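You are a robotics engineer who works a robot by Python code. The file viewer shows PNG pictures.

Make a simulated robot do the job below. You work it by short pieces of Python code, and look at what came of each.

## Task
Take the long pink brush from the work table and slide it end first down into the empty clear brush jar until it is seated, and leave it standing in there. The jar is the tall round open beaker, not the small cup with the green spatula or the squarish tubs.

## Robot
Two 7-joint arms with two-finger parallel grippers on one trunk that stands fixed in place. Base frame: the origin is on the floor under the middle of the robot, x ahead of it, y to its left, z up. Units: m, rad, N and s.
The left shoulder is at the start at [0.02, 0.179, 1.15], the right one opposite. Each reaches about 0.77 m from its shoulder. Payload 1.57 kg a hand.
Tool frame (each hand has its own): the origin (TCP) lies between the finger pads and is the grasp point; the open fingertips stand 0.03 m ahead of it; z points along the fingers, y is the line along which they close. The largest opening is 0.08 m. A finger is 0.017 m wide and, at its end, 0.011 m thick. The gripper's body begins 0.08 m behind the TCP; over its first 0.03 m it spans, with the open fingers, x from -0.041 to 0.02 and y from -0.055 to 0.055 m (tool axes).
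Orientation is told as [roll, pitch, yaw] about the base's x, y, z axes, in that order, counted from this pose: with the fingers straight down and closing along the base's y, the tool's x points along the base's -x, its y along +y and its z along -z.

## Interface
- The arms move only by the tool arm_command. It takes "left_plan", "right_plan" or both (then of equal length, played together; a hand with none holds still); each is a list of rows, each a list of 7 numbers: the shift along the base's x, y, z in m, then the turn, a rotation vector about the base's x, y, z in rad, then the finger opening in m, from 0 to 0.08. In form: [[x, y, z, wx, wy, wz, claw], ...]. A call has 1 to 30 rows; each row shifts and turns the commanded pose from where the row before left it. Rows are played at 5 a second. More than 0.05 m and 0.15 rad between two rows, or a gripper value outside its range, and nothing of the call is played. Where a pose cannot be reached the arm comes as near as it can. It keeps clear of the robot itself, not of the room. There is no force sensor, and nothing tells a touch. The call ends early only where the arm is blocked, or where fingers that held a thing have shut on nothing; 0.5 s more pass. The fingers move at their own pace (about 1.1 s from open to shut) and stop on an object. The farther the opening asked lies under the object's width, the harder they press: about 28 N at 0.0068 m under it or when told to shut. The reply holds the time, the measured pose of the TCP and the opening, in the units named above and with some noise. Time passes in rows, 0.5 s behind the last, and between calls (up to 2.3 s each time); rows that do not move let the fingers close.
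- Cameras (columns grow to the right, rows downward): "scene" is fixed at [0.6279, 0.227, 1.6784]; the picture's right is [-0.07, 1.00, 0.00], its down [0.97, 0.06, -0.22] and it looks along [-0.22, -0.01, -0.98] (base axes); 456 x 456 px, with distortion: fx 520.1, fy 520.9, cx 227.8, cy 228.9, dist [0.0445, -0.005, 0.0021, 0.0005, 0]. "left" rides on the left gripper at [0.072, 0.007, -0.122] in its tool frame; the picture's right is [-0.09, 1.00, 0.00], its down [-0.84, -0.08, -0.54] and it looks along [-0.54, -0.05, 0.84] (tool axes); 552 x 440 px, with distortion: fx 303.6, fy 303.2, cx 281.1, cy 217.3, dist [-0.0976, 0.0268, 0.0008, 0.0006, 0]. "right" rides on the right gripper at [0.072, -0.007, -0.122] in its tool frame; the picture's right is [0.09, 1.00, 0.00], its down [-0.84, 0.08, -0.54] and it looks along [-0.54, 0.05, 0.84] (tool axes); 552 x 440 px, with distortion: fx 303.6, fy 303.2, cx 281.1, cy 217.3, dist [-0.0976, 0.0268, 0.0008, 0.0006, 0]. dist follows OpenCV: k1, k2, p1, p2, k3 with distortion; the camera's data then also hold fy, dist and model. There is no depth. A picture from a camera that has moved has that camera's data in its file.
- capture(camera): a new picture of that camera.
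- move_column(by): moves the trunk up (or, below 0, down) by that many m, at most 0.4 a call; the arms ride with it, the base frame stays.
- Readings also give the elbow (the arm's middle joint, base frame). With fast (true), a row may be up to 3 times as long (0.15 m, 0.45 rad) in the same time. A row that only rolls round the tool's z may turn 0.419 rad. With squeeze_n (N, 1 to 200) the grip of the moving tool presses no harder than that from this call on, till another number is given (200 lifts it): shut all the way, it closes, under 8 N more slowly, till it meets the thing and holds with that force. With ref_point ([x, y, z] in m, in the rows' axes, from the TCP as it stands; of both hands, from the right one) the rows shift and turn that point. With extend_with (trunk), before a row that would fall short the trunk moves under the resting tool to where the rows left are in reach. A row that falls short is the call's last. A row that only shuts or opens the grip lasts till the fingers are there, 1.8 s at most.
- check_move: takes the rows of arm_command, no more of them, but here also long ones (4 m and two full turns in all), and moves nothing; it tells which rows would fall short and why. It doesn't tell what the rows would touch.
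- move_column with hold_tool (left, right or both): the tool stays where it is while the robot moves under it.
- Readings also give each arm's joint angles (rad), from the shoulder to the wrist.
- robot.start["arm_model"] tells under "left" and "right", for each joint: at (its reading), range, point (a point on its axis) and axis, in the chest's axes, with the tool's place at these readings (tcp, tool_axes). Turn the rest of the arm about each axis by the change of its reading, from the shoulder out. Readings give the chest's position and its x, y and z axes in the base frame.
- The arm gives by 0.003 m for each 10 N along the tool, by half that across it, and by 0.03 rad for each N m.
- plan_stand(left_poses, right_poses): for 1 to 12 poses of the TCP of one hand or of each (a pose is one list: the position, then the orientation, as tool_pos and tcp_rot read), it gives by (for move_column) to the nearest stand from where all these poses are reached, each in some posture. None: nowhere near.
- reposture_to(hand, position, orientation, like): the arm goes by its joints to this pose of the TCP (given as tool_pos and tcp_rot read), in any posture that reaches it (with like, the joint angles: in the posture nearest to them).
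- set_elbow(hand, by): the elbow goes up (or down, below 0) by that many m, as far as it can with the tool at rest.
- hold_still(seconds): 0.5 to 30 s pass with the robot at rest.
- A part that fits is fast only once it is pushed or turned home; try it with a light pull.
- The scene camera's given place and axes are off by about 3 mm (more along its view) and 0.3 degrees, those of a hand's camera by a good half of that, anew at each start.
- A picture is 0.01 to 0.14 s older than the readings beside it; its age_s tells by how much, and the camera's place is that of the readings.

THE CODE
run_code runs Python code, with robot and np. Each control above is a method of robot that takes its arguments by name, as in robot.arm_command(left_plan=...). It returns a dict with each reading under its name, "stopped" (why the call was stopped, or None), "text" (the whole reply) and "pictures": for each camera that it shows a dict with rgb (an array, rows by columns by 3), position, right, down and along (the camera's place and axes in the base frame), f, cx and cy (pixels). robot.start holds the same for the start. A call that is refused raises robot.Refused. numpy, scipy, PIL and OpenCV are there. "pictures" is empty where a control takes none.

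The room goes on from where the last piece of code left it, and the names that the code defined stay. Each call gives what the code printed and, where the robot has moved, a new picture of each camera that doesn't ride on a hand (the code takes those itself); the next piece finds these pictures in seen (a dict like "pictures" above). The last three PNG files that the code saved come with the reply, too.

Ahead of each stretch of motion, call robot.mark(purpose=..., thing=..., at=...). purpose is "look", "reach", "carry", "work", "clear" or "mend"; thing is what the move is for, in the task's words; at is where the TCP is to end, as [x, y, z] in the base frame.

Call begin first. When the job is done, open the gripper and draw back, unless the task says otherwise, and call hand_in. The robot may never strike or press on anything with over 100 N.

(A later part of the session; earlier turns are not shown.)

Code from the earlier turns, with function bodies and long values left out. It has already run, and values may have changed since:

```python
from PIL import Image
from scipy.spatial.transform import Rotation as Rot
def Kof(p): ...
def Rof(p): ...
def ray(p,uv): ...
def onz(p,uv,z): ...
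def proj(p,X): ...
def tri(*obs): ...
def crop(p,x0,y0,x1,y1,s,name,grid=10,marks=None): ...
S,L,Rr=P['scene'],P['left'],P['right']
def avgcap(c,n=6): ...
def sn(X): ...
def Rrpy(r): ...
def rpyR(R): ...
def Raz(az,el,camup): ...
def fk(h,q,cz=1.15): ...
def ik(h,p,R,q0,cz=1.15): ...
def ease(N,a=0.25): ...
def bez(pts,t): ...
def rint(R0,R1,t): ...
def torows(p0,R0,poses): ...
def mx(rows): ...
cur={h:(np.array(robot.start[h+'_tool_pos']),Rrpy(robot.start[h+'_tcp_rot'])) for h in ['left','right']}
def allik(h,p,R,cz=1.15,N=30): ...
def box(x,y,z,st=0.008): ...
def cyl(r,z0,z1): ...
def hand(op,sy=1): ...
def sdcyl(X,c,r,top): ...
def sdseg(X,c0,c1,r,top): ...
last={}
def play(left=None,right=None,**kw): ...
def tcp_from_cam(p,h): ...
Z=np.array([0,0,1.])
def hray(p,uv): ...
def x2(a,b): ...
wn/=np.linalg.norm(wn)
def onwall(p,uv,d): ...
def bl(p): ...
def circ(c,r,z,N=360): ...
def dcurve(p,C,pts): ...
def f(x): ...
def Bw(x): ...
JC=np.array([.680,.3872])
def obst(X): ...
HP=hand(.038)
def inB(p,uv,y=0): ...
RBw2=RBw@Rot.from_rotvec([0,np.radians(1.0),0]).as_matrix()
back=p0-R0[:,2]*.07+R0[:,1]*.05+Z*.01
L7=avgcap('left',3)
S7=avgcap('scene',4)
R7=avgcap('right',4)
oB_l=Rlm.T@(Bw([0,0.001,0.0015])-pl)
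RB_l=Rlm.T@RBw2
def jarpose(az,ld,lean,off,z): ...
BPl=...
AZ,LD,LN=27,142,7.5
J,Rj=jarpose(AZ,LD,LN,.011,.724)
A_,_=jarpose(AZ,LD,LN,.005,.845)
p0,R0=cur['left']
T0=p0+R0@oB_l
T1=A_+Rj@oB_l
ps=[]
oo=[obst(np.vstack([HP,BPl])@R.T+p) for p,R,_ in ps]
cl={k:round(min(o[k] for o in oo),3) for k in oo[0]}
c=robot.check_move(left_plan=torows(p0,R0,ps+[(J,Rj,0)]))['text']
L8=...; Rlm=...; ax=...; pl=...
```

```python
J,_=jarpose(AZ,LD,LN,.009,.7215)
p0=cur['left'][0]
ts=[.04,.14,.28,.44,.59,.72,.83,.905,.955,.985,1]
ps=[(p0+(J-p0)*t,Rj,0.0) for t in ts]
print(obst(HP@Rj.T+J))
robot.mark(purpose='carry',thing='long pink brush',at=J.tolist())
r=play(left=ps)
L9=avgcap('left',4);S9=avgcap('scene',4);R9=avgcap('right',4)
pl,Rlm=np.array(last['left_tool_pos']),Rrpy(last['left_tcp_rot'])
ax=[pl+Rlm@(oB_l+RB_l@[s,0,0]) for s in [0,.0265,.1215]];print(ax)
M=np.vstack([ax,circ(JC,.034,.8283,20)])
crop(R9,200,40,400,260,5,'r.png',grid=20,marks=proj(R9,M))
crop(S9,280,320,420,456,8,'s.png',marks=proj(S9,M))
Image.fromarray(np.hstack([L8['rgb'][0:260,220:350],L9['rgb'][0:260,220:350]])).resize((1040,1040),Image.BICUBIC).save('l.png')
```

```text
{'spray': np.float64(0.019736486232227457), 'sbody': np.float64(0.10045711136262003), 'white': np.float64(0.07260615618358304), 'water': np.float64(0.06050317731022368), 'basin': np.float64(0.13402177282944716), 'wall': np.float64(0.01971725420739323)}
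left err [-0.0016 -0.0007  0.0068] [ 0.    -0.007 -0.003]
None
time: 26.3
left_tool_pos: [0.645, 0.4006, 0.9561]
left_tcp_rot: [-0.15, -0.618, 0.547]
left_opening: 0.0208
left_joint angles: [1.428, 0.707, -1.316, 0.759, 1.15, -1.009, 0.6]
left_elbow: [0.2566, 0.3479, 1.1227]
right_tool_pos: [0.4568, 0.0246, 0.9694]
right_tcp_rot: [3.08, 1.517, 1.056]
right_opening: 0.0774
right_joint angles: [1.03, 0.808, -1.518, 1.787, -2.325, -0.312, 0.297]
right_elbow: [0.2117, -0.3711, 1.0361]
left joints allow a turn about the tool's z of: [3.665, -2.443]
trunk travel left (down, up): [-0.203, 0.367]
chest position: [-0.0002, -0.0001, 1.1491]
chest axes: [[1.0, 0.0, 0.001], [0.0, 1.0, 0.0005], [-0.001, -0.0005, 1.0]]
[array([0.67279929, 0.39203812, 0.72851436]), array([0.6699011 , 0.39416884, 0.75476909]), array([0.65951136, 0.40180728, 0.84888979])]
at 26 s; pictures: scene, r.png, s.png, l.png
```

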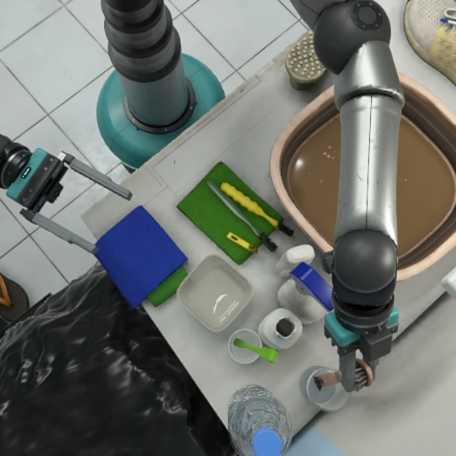

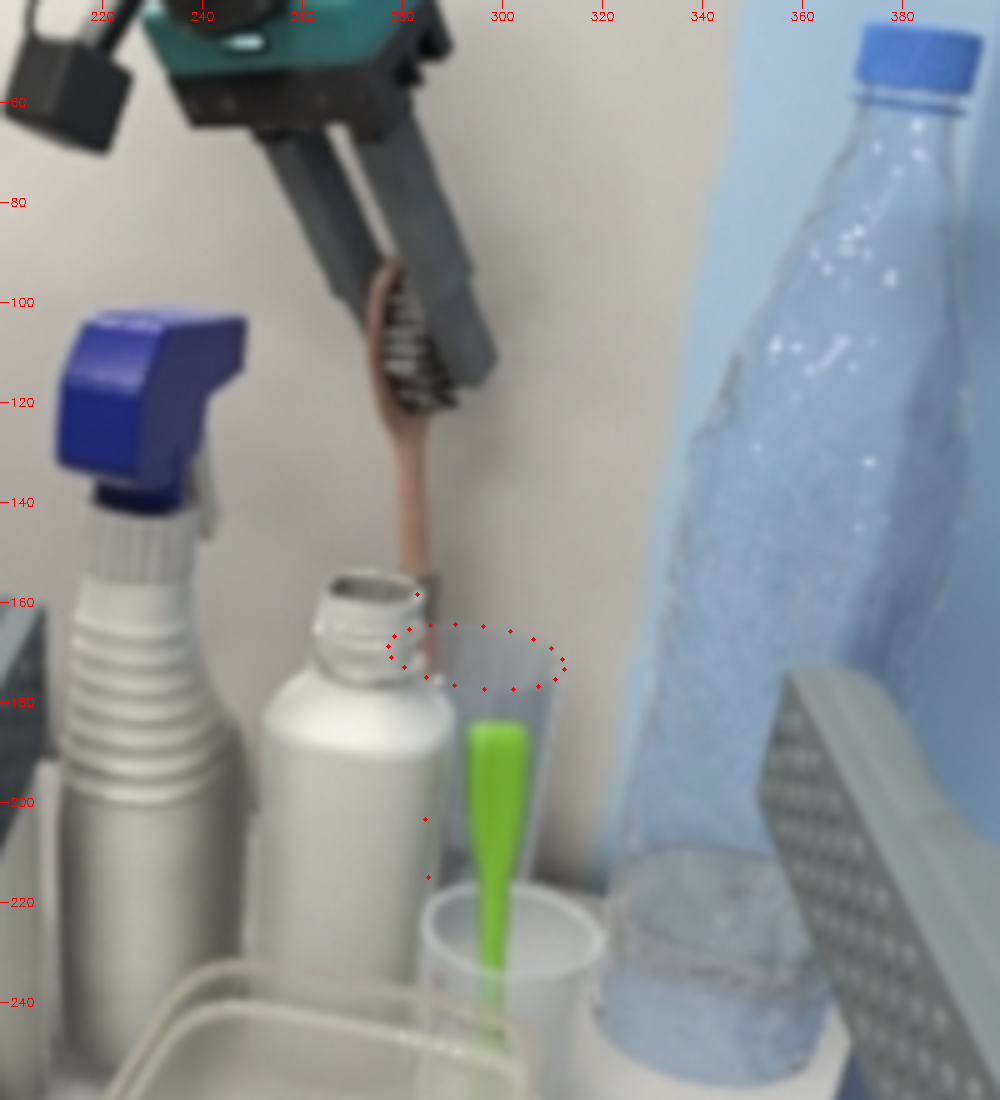

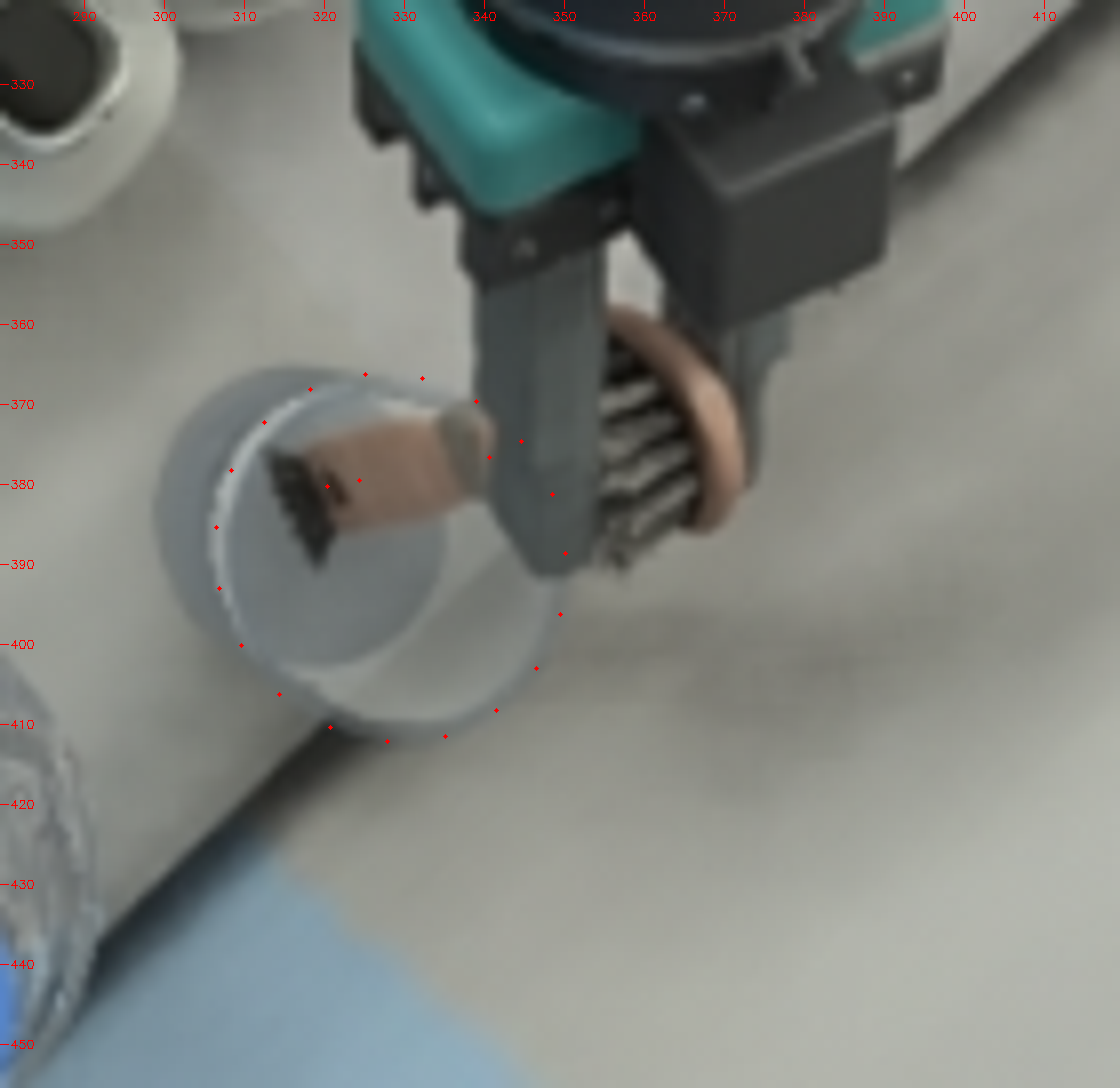

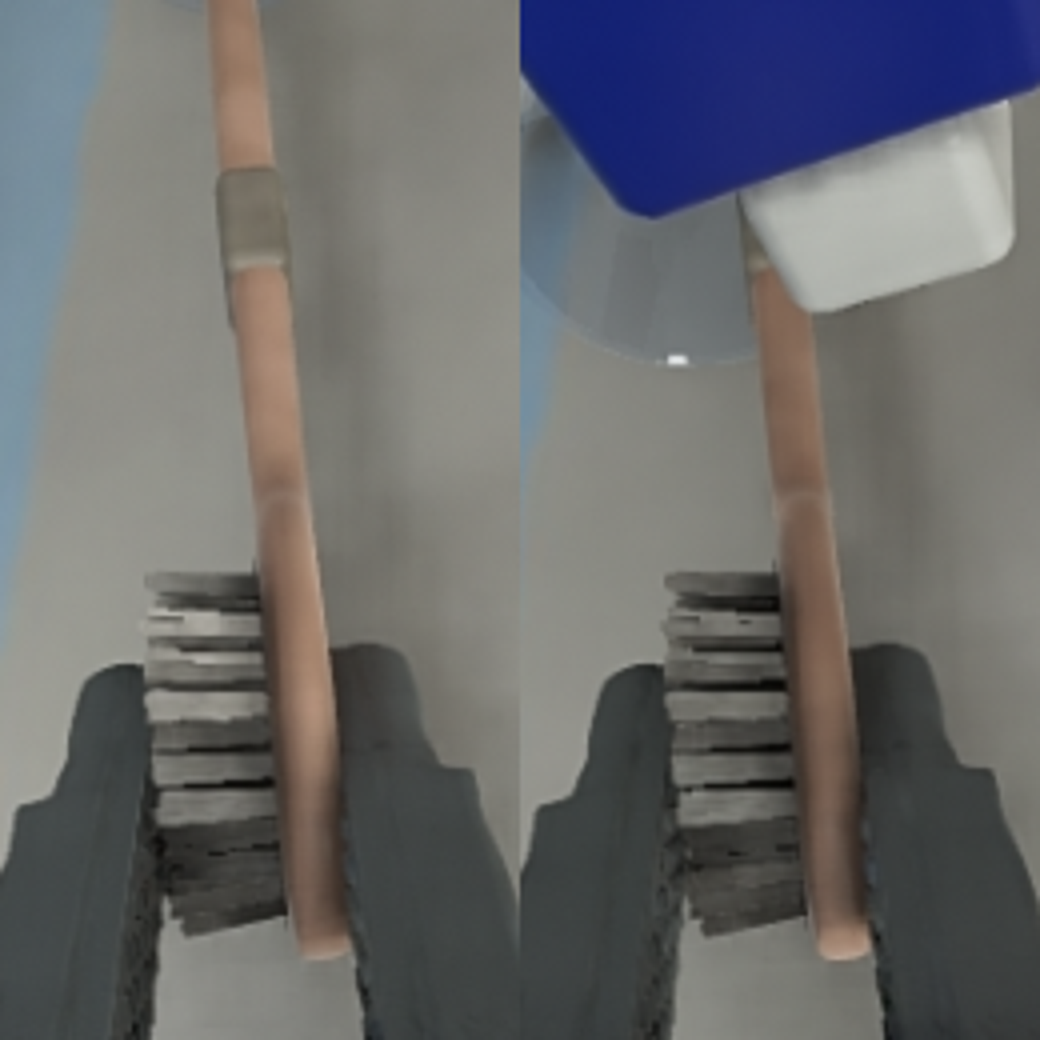

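```python
p1=J+Z*.0065
end=p1-Rj[:,2]*.10+Z*.04
ps=[(p1,Rj,0.028),(p1,Rj,0.046)]+[(bez([p1,p1-Rj[:,2]*.05+Z*.01,end],t),Rj,0.046+0.034*max(0,(t-.3)/.7)) for t in ease(8,.4)]
print([{k:round(v,3) for k,v in obst(hand(g_)@R.T+p).items() if k in('wall','spray')} for p,R,g_ in ps])
robot.mark(purpose='clear',thing='long pink brush',at=end.tolist())
r=play(left=ps)
L10=avgcap('left',3);S10=avgcap('scene',4);R10=avgcap('right',4)
crop(R10,200,40,400,260,5,'r.png',grid=20,marks=proj(R10,M))
Image.fromarray(np.hstack([S['rgb'],S10['rgb']])).resize((1824,912),Image.BICUBIC).save('s.png')
crop(L10,0,0,552,440,2,'l.png',grid=50)
```

```text
[{'spray': np.float64(0.026), 'wall': np.float64(0.021)}, {'spray': np.float64(0.026), 'wall': np.float64(0.018)}, {'spray': np.float64(0.03), 'wall': np.float64(0.02)}, {'spray': np.float64(0.04), 'wall': np.float64(0.025)}, {'spray': np.float64(0.053), 'wall': np.float64(0.034)}, {'spray': np.float64(0.058), 'wall': np.float64(0.043)}, {'spray': np.float64(0.065), 'wall': np.float64(0.052)}, {'spray': np.float64(0.078), 'wall': np.float64(0.059)}, {'spray': np.float64(0.087), 'wall': np.float64(0.064)}, {'spray': np.float64(0.091), 'wall': np.float64(0.065)}]
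left err [-0.0004 -0.0003 -0.    ] [ 0.005 -0.003 -0.001]
None
time: 29.0
left_tool_pos: [0.5901, 0.3838, 1.0767]
left_tcp_rot: [-0.143, -0.617, 0.545]
left_opening: 0.0785
left_joint angles: [1.621, 0.922, -1.299, 1.223, 1.145, -1.344, 0.78]
left_elbow: [0.2158, 0.393, 1.1706]
right_tool_pos: [0.4577, 0.0267, 0.9689]
right_tcp_rot: [3.092, 1.518, 1.072]
right_opening: 0.0774
right_joint angles: [1.028, 0.806, -1.52, 1.784, -2.327, -0.316, 0.297]
right_elbow: [0.2129, -0.3713, 1.0369]
left joints allow a turn about the tool's z of: [3.84, -2.269]
trunk travel left (down, up): [-0.203, 0.367]
chest position: [0.0007, -0.0005, 1.1495]
chest axes: [[1.0, 0.0, 0.0], [0.0, 1.0, -0.0001], [0.0, 0.0001, 1.0]]
at 29 s; pictures: scene, r.png, s.png, l.png
```

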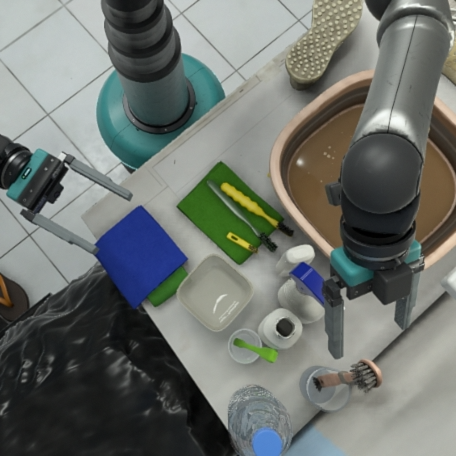

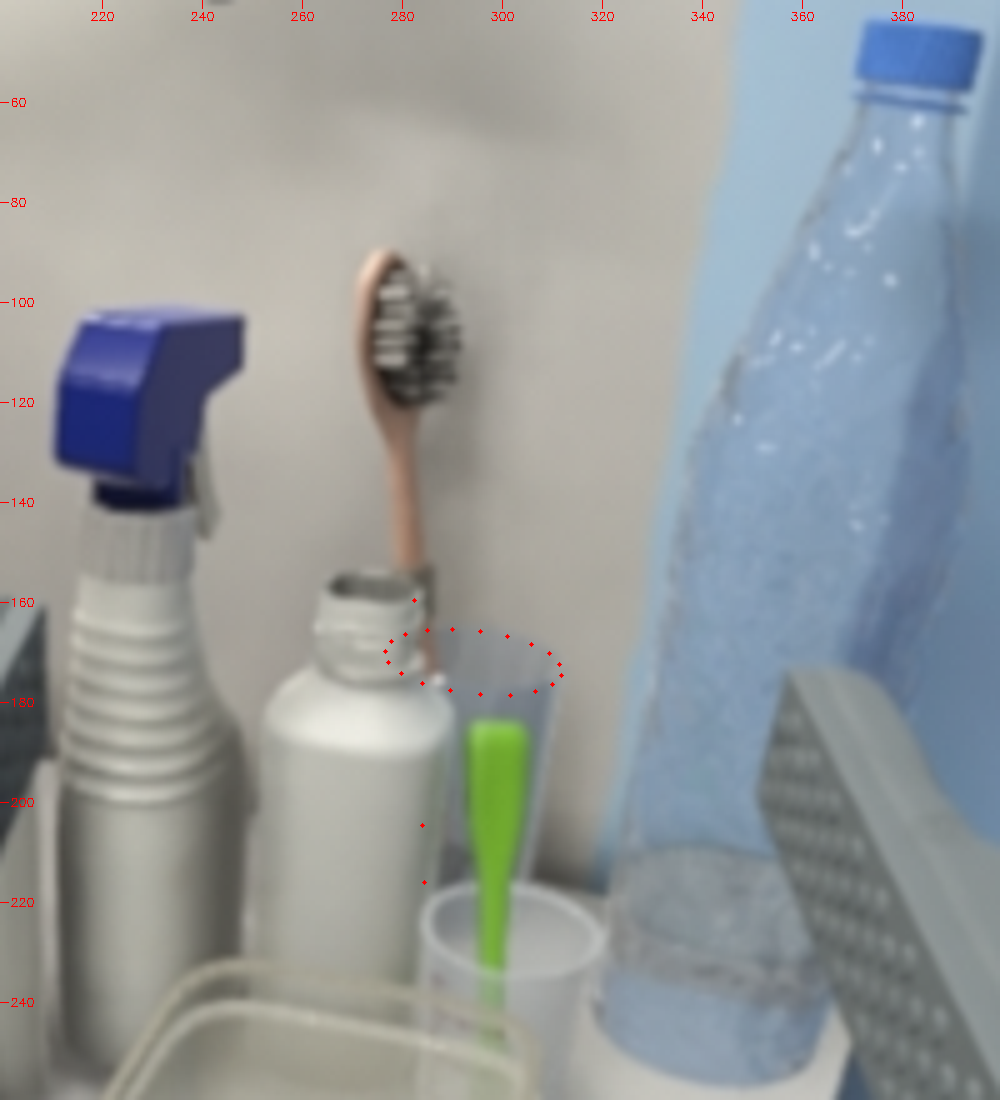

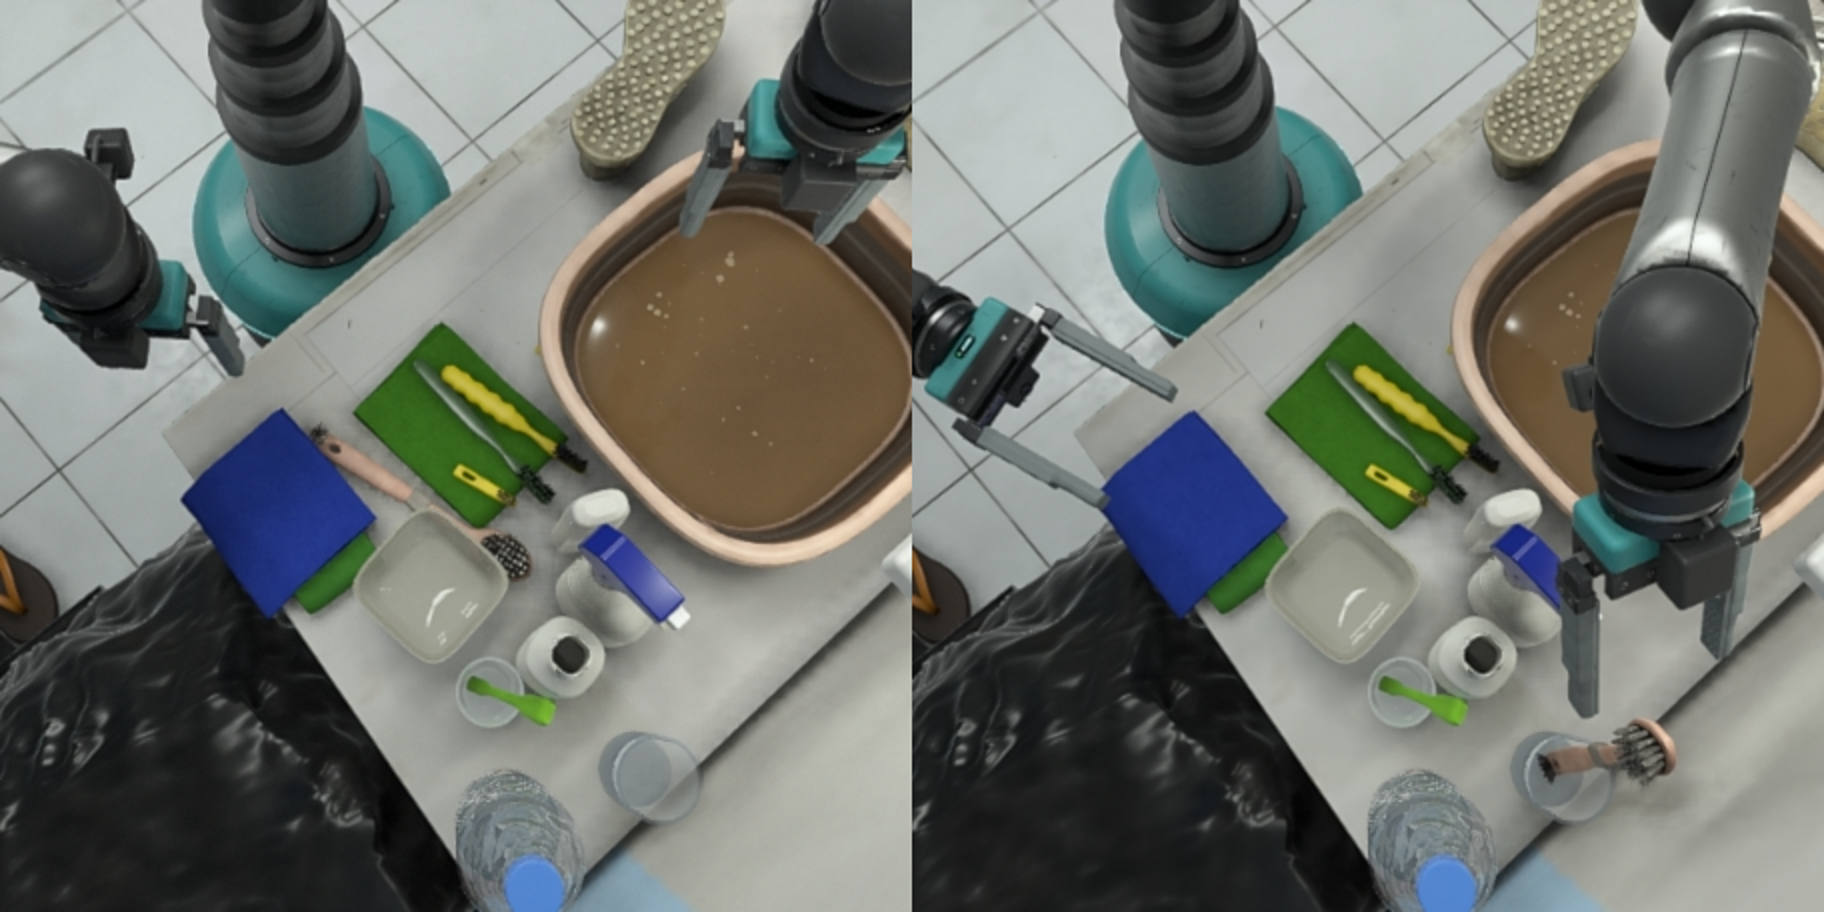

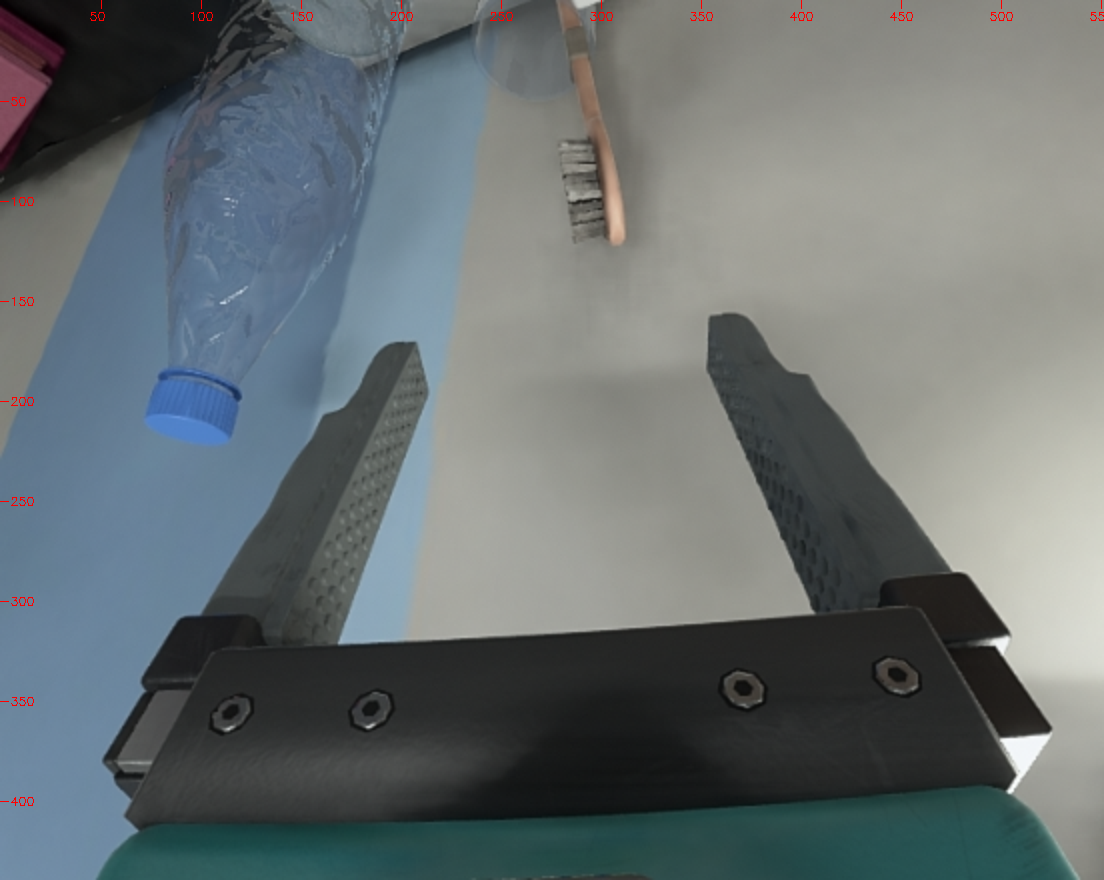

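```python
L11=avgcap('left',3);S11=avgcap('scene',4);R11=avgcap('right',4)
top=tri((L11,(308.5,122)),(R11,(275.5,89.5)));col=tri((L11,(288,22)),(R11,(282,158.5)),(S11,(343,376.5)))
d=top[0]-col[0];d/=np.linalg.norm(d)
print(top,col,'lean',np.degrees(np.arccos(d[2])),'tail',col[0]-d*.1215,'wall gap of tip',0.8-top[0]@wn)
Image.fromarray(np.hstack([L10['rgb'][0:140,220:340],L11['rgb'][0:140,220:340]])).resize((1200,700),Image.BICUBIC).save('l.png')
crop(S11,280,330,410,440,8,'s.png')
```

```text
(array([0.646 , 0.4261, 0.9722]), [array([ 1. , -1.5]), array([ 0.6, -0.5])]) (array([0.6589, 0.4049, 0.8491]), [array([-0.6,  1.8]), array([-0.7,  0.4]), array([-0.2, -0.1])]) lean 11.397768753017806 tail [0.67138124 0.3843882  0.72999612] wall gap of tip 0.04147398847960726
at 29 s; pictures: l.png, s.png
```

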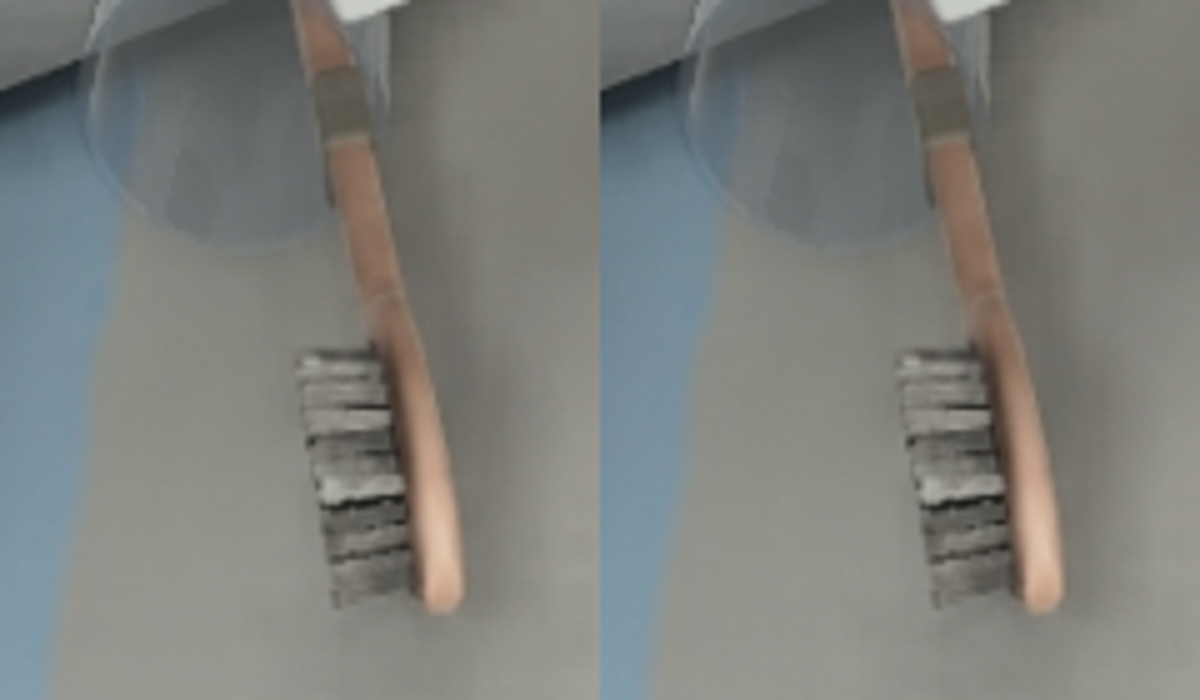

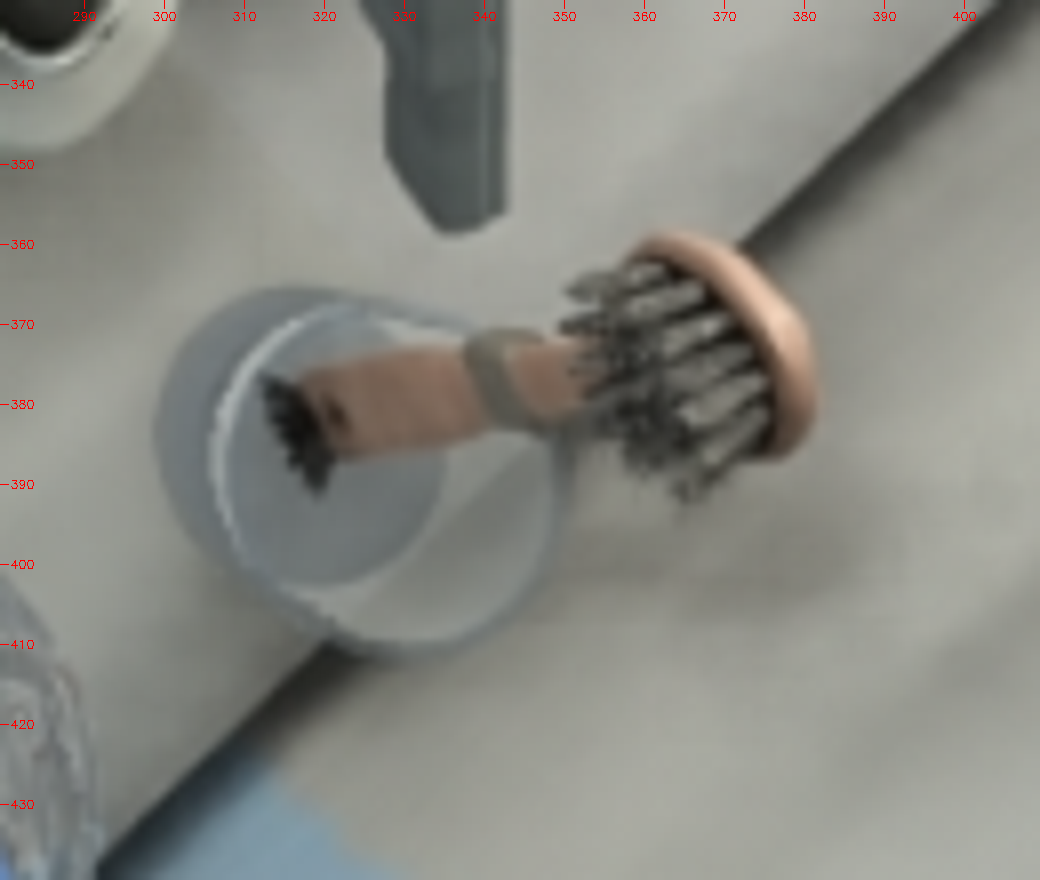

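Request:
hand_in()

```text
Handed in.
```

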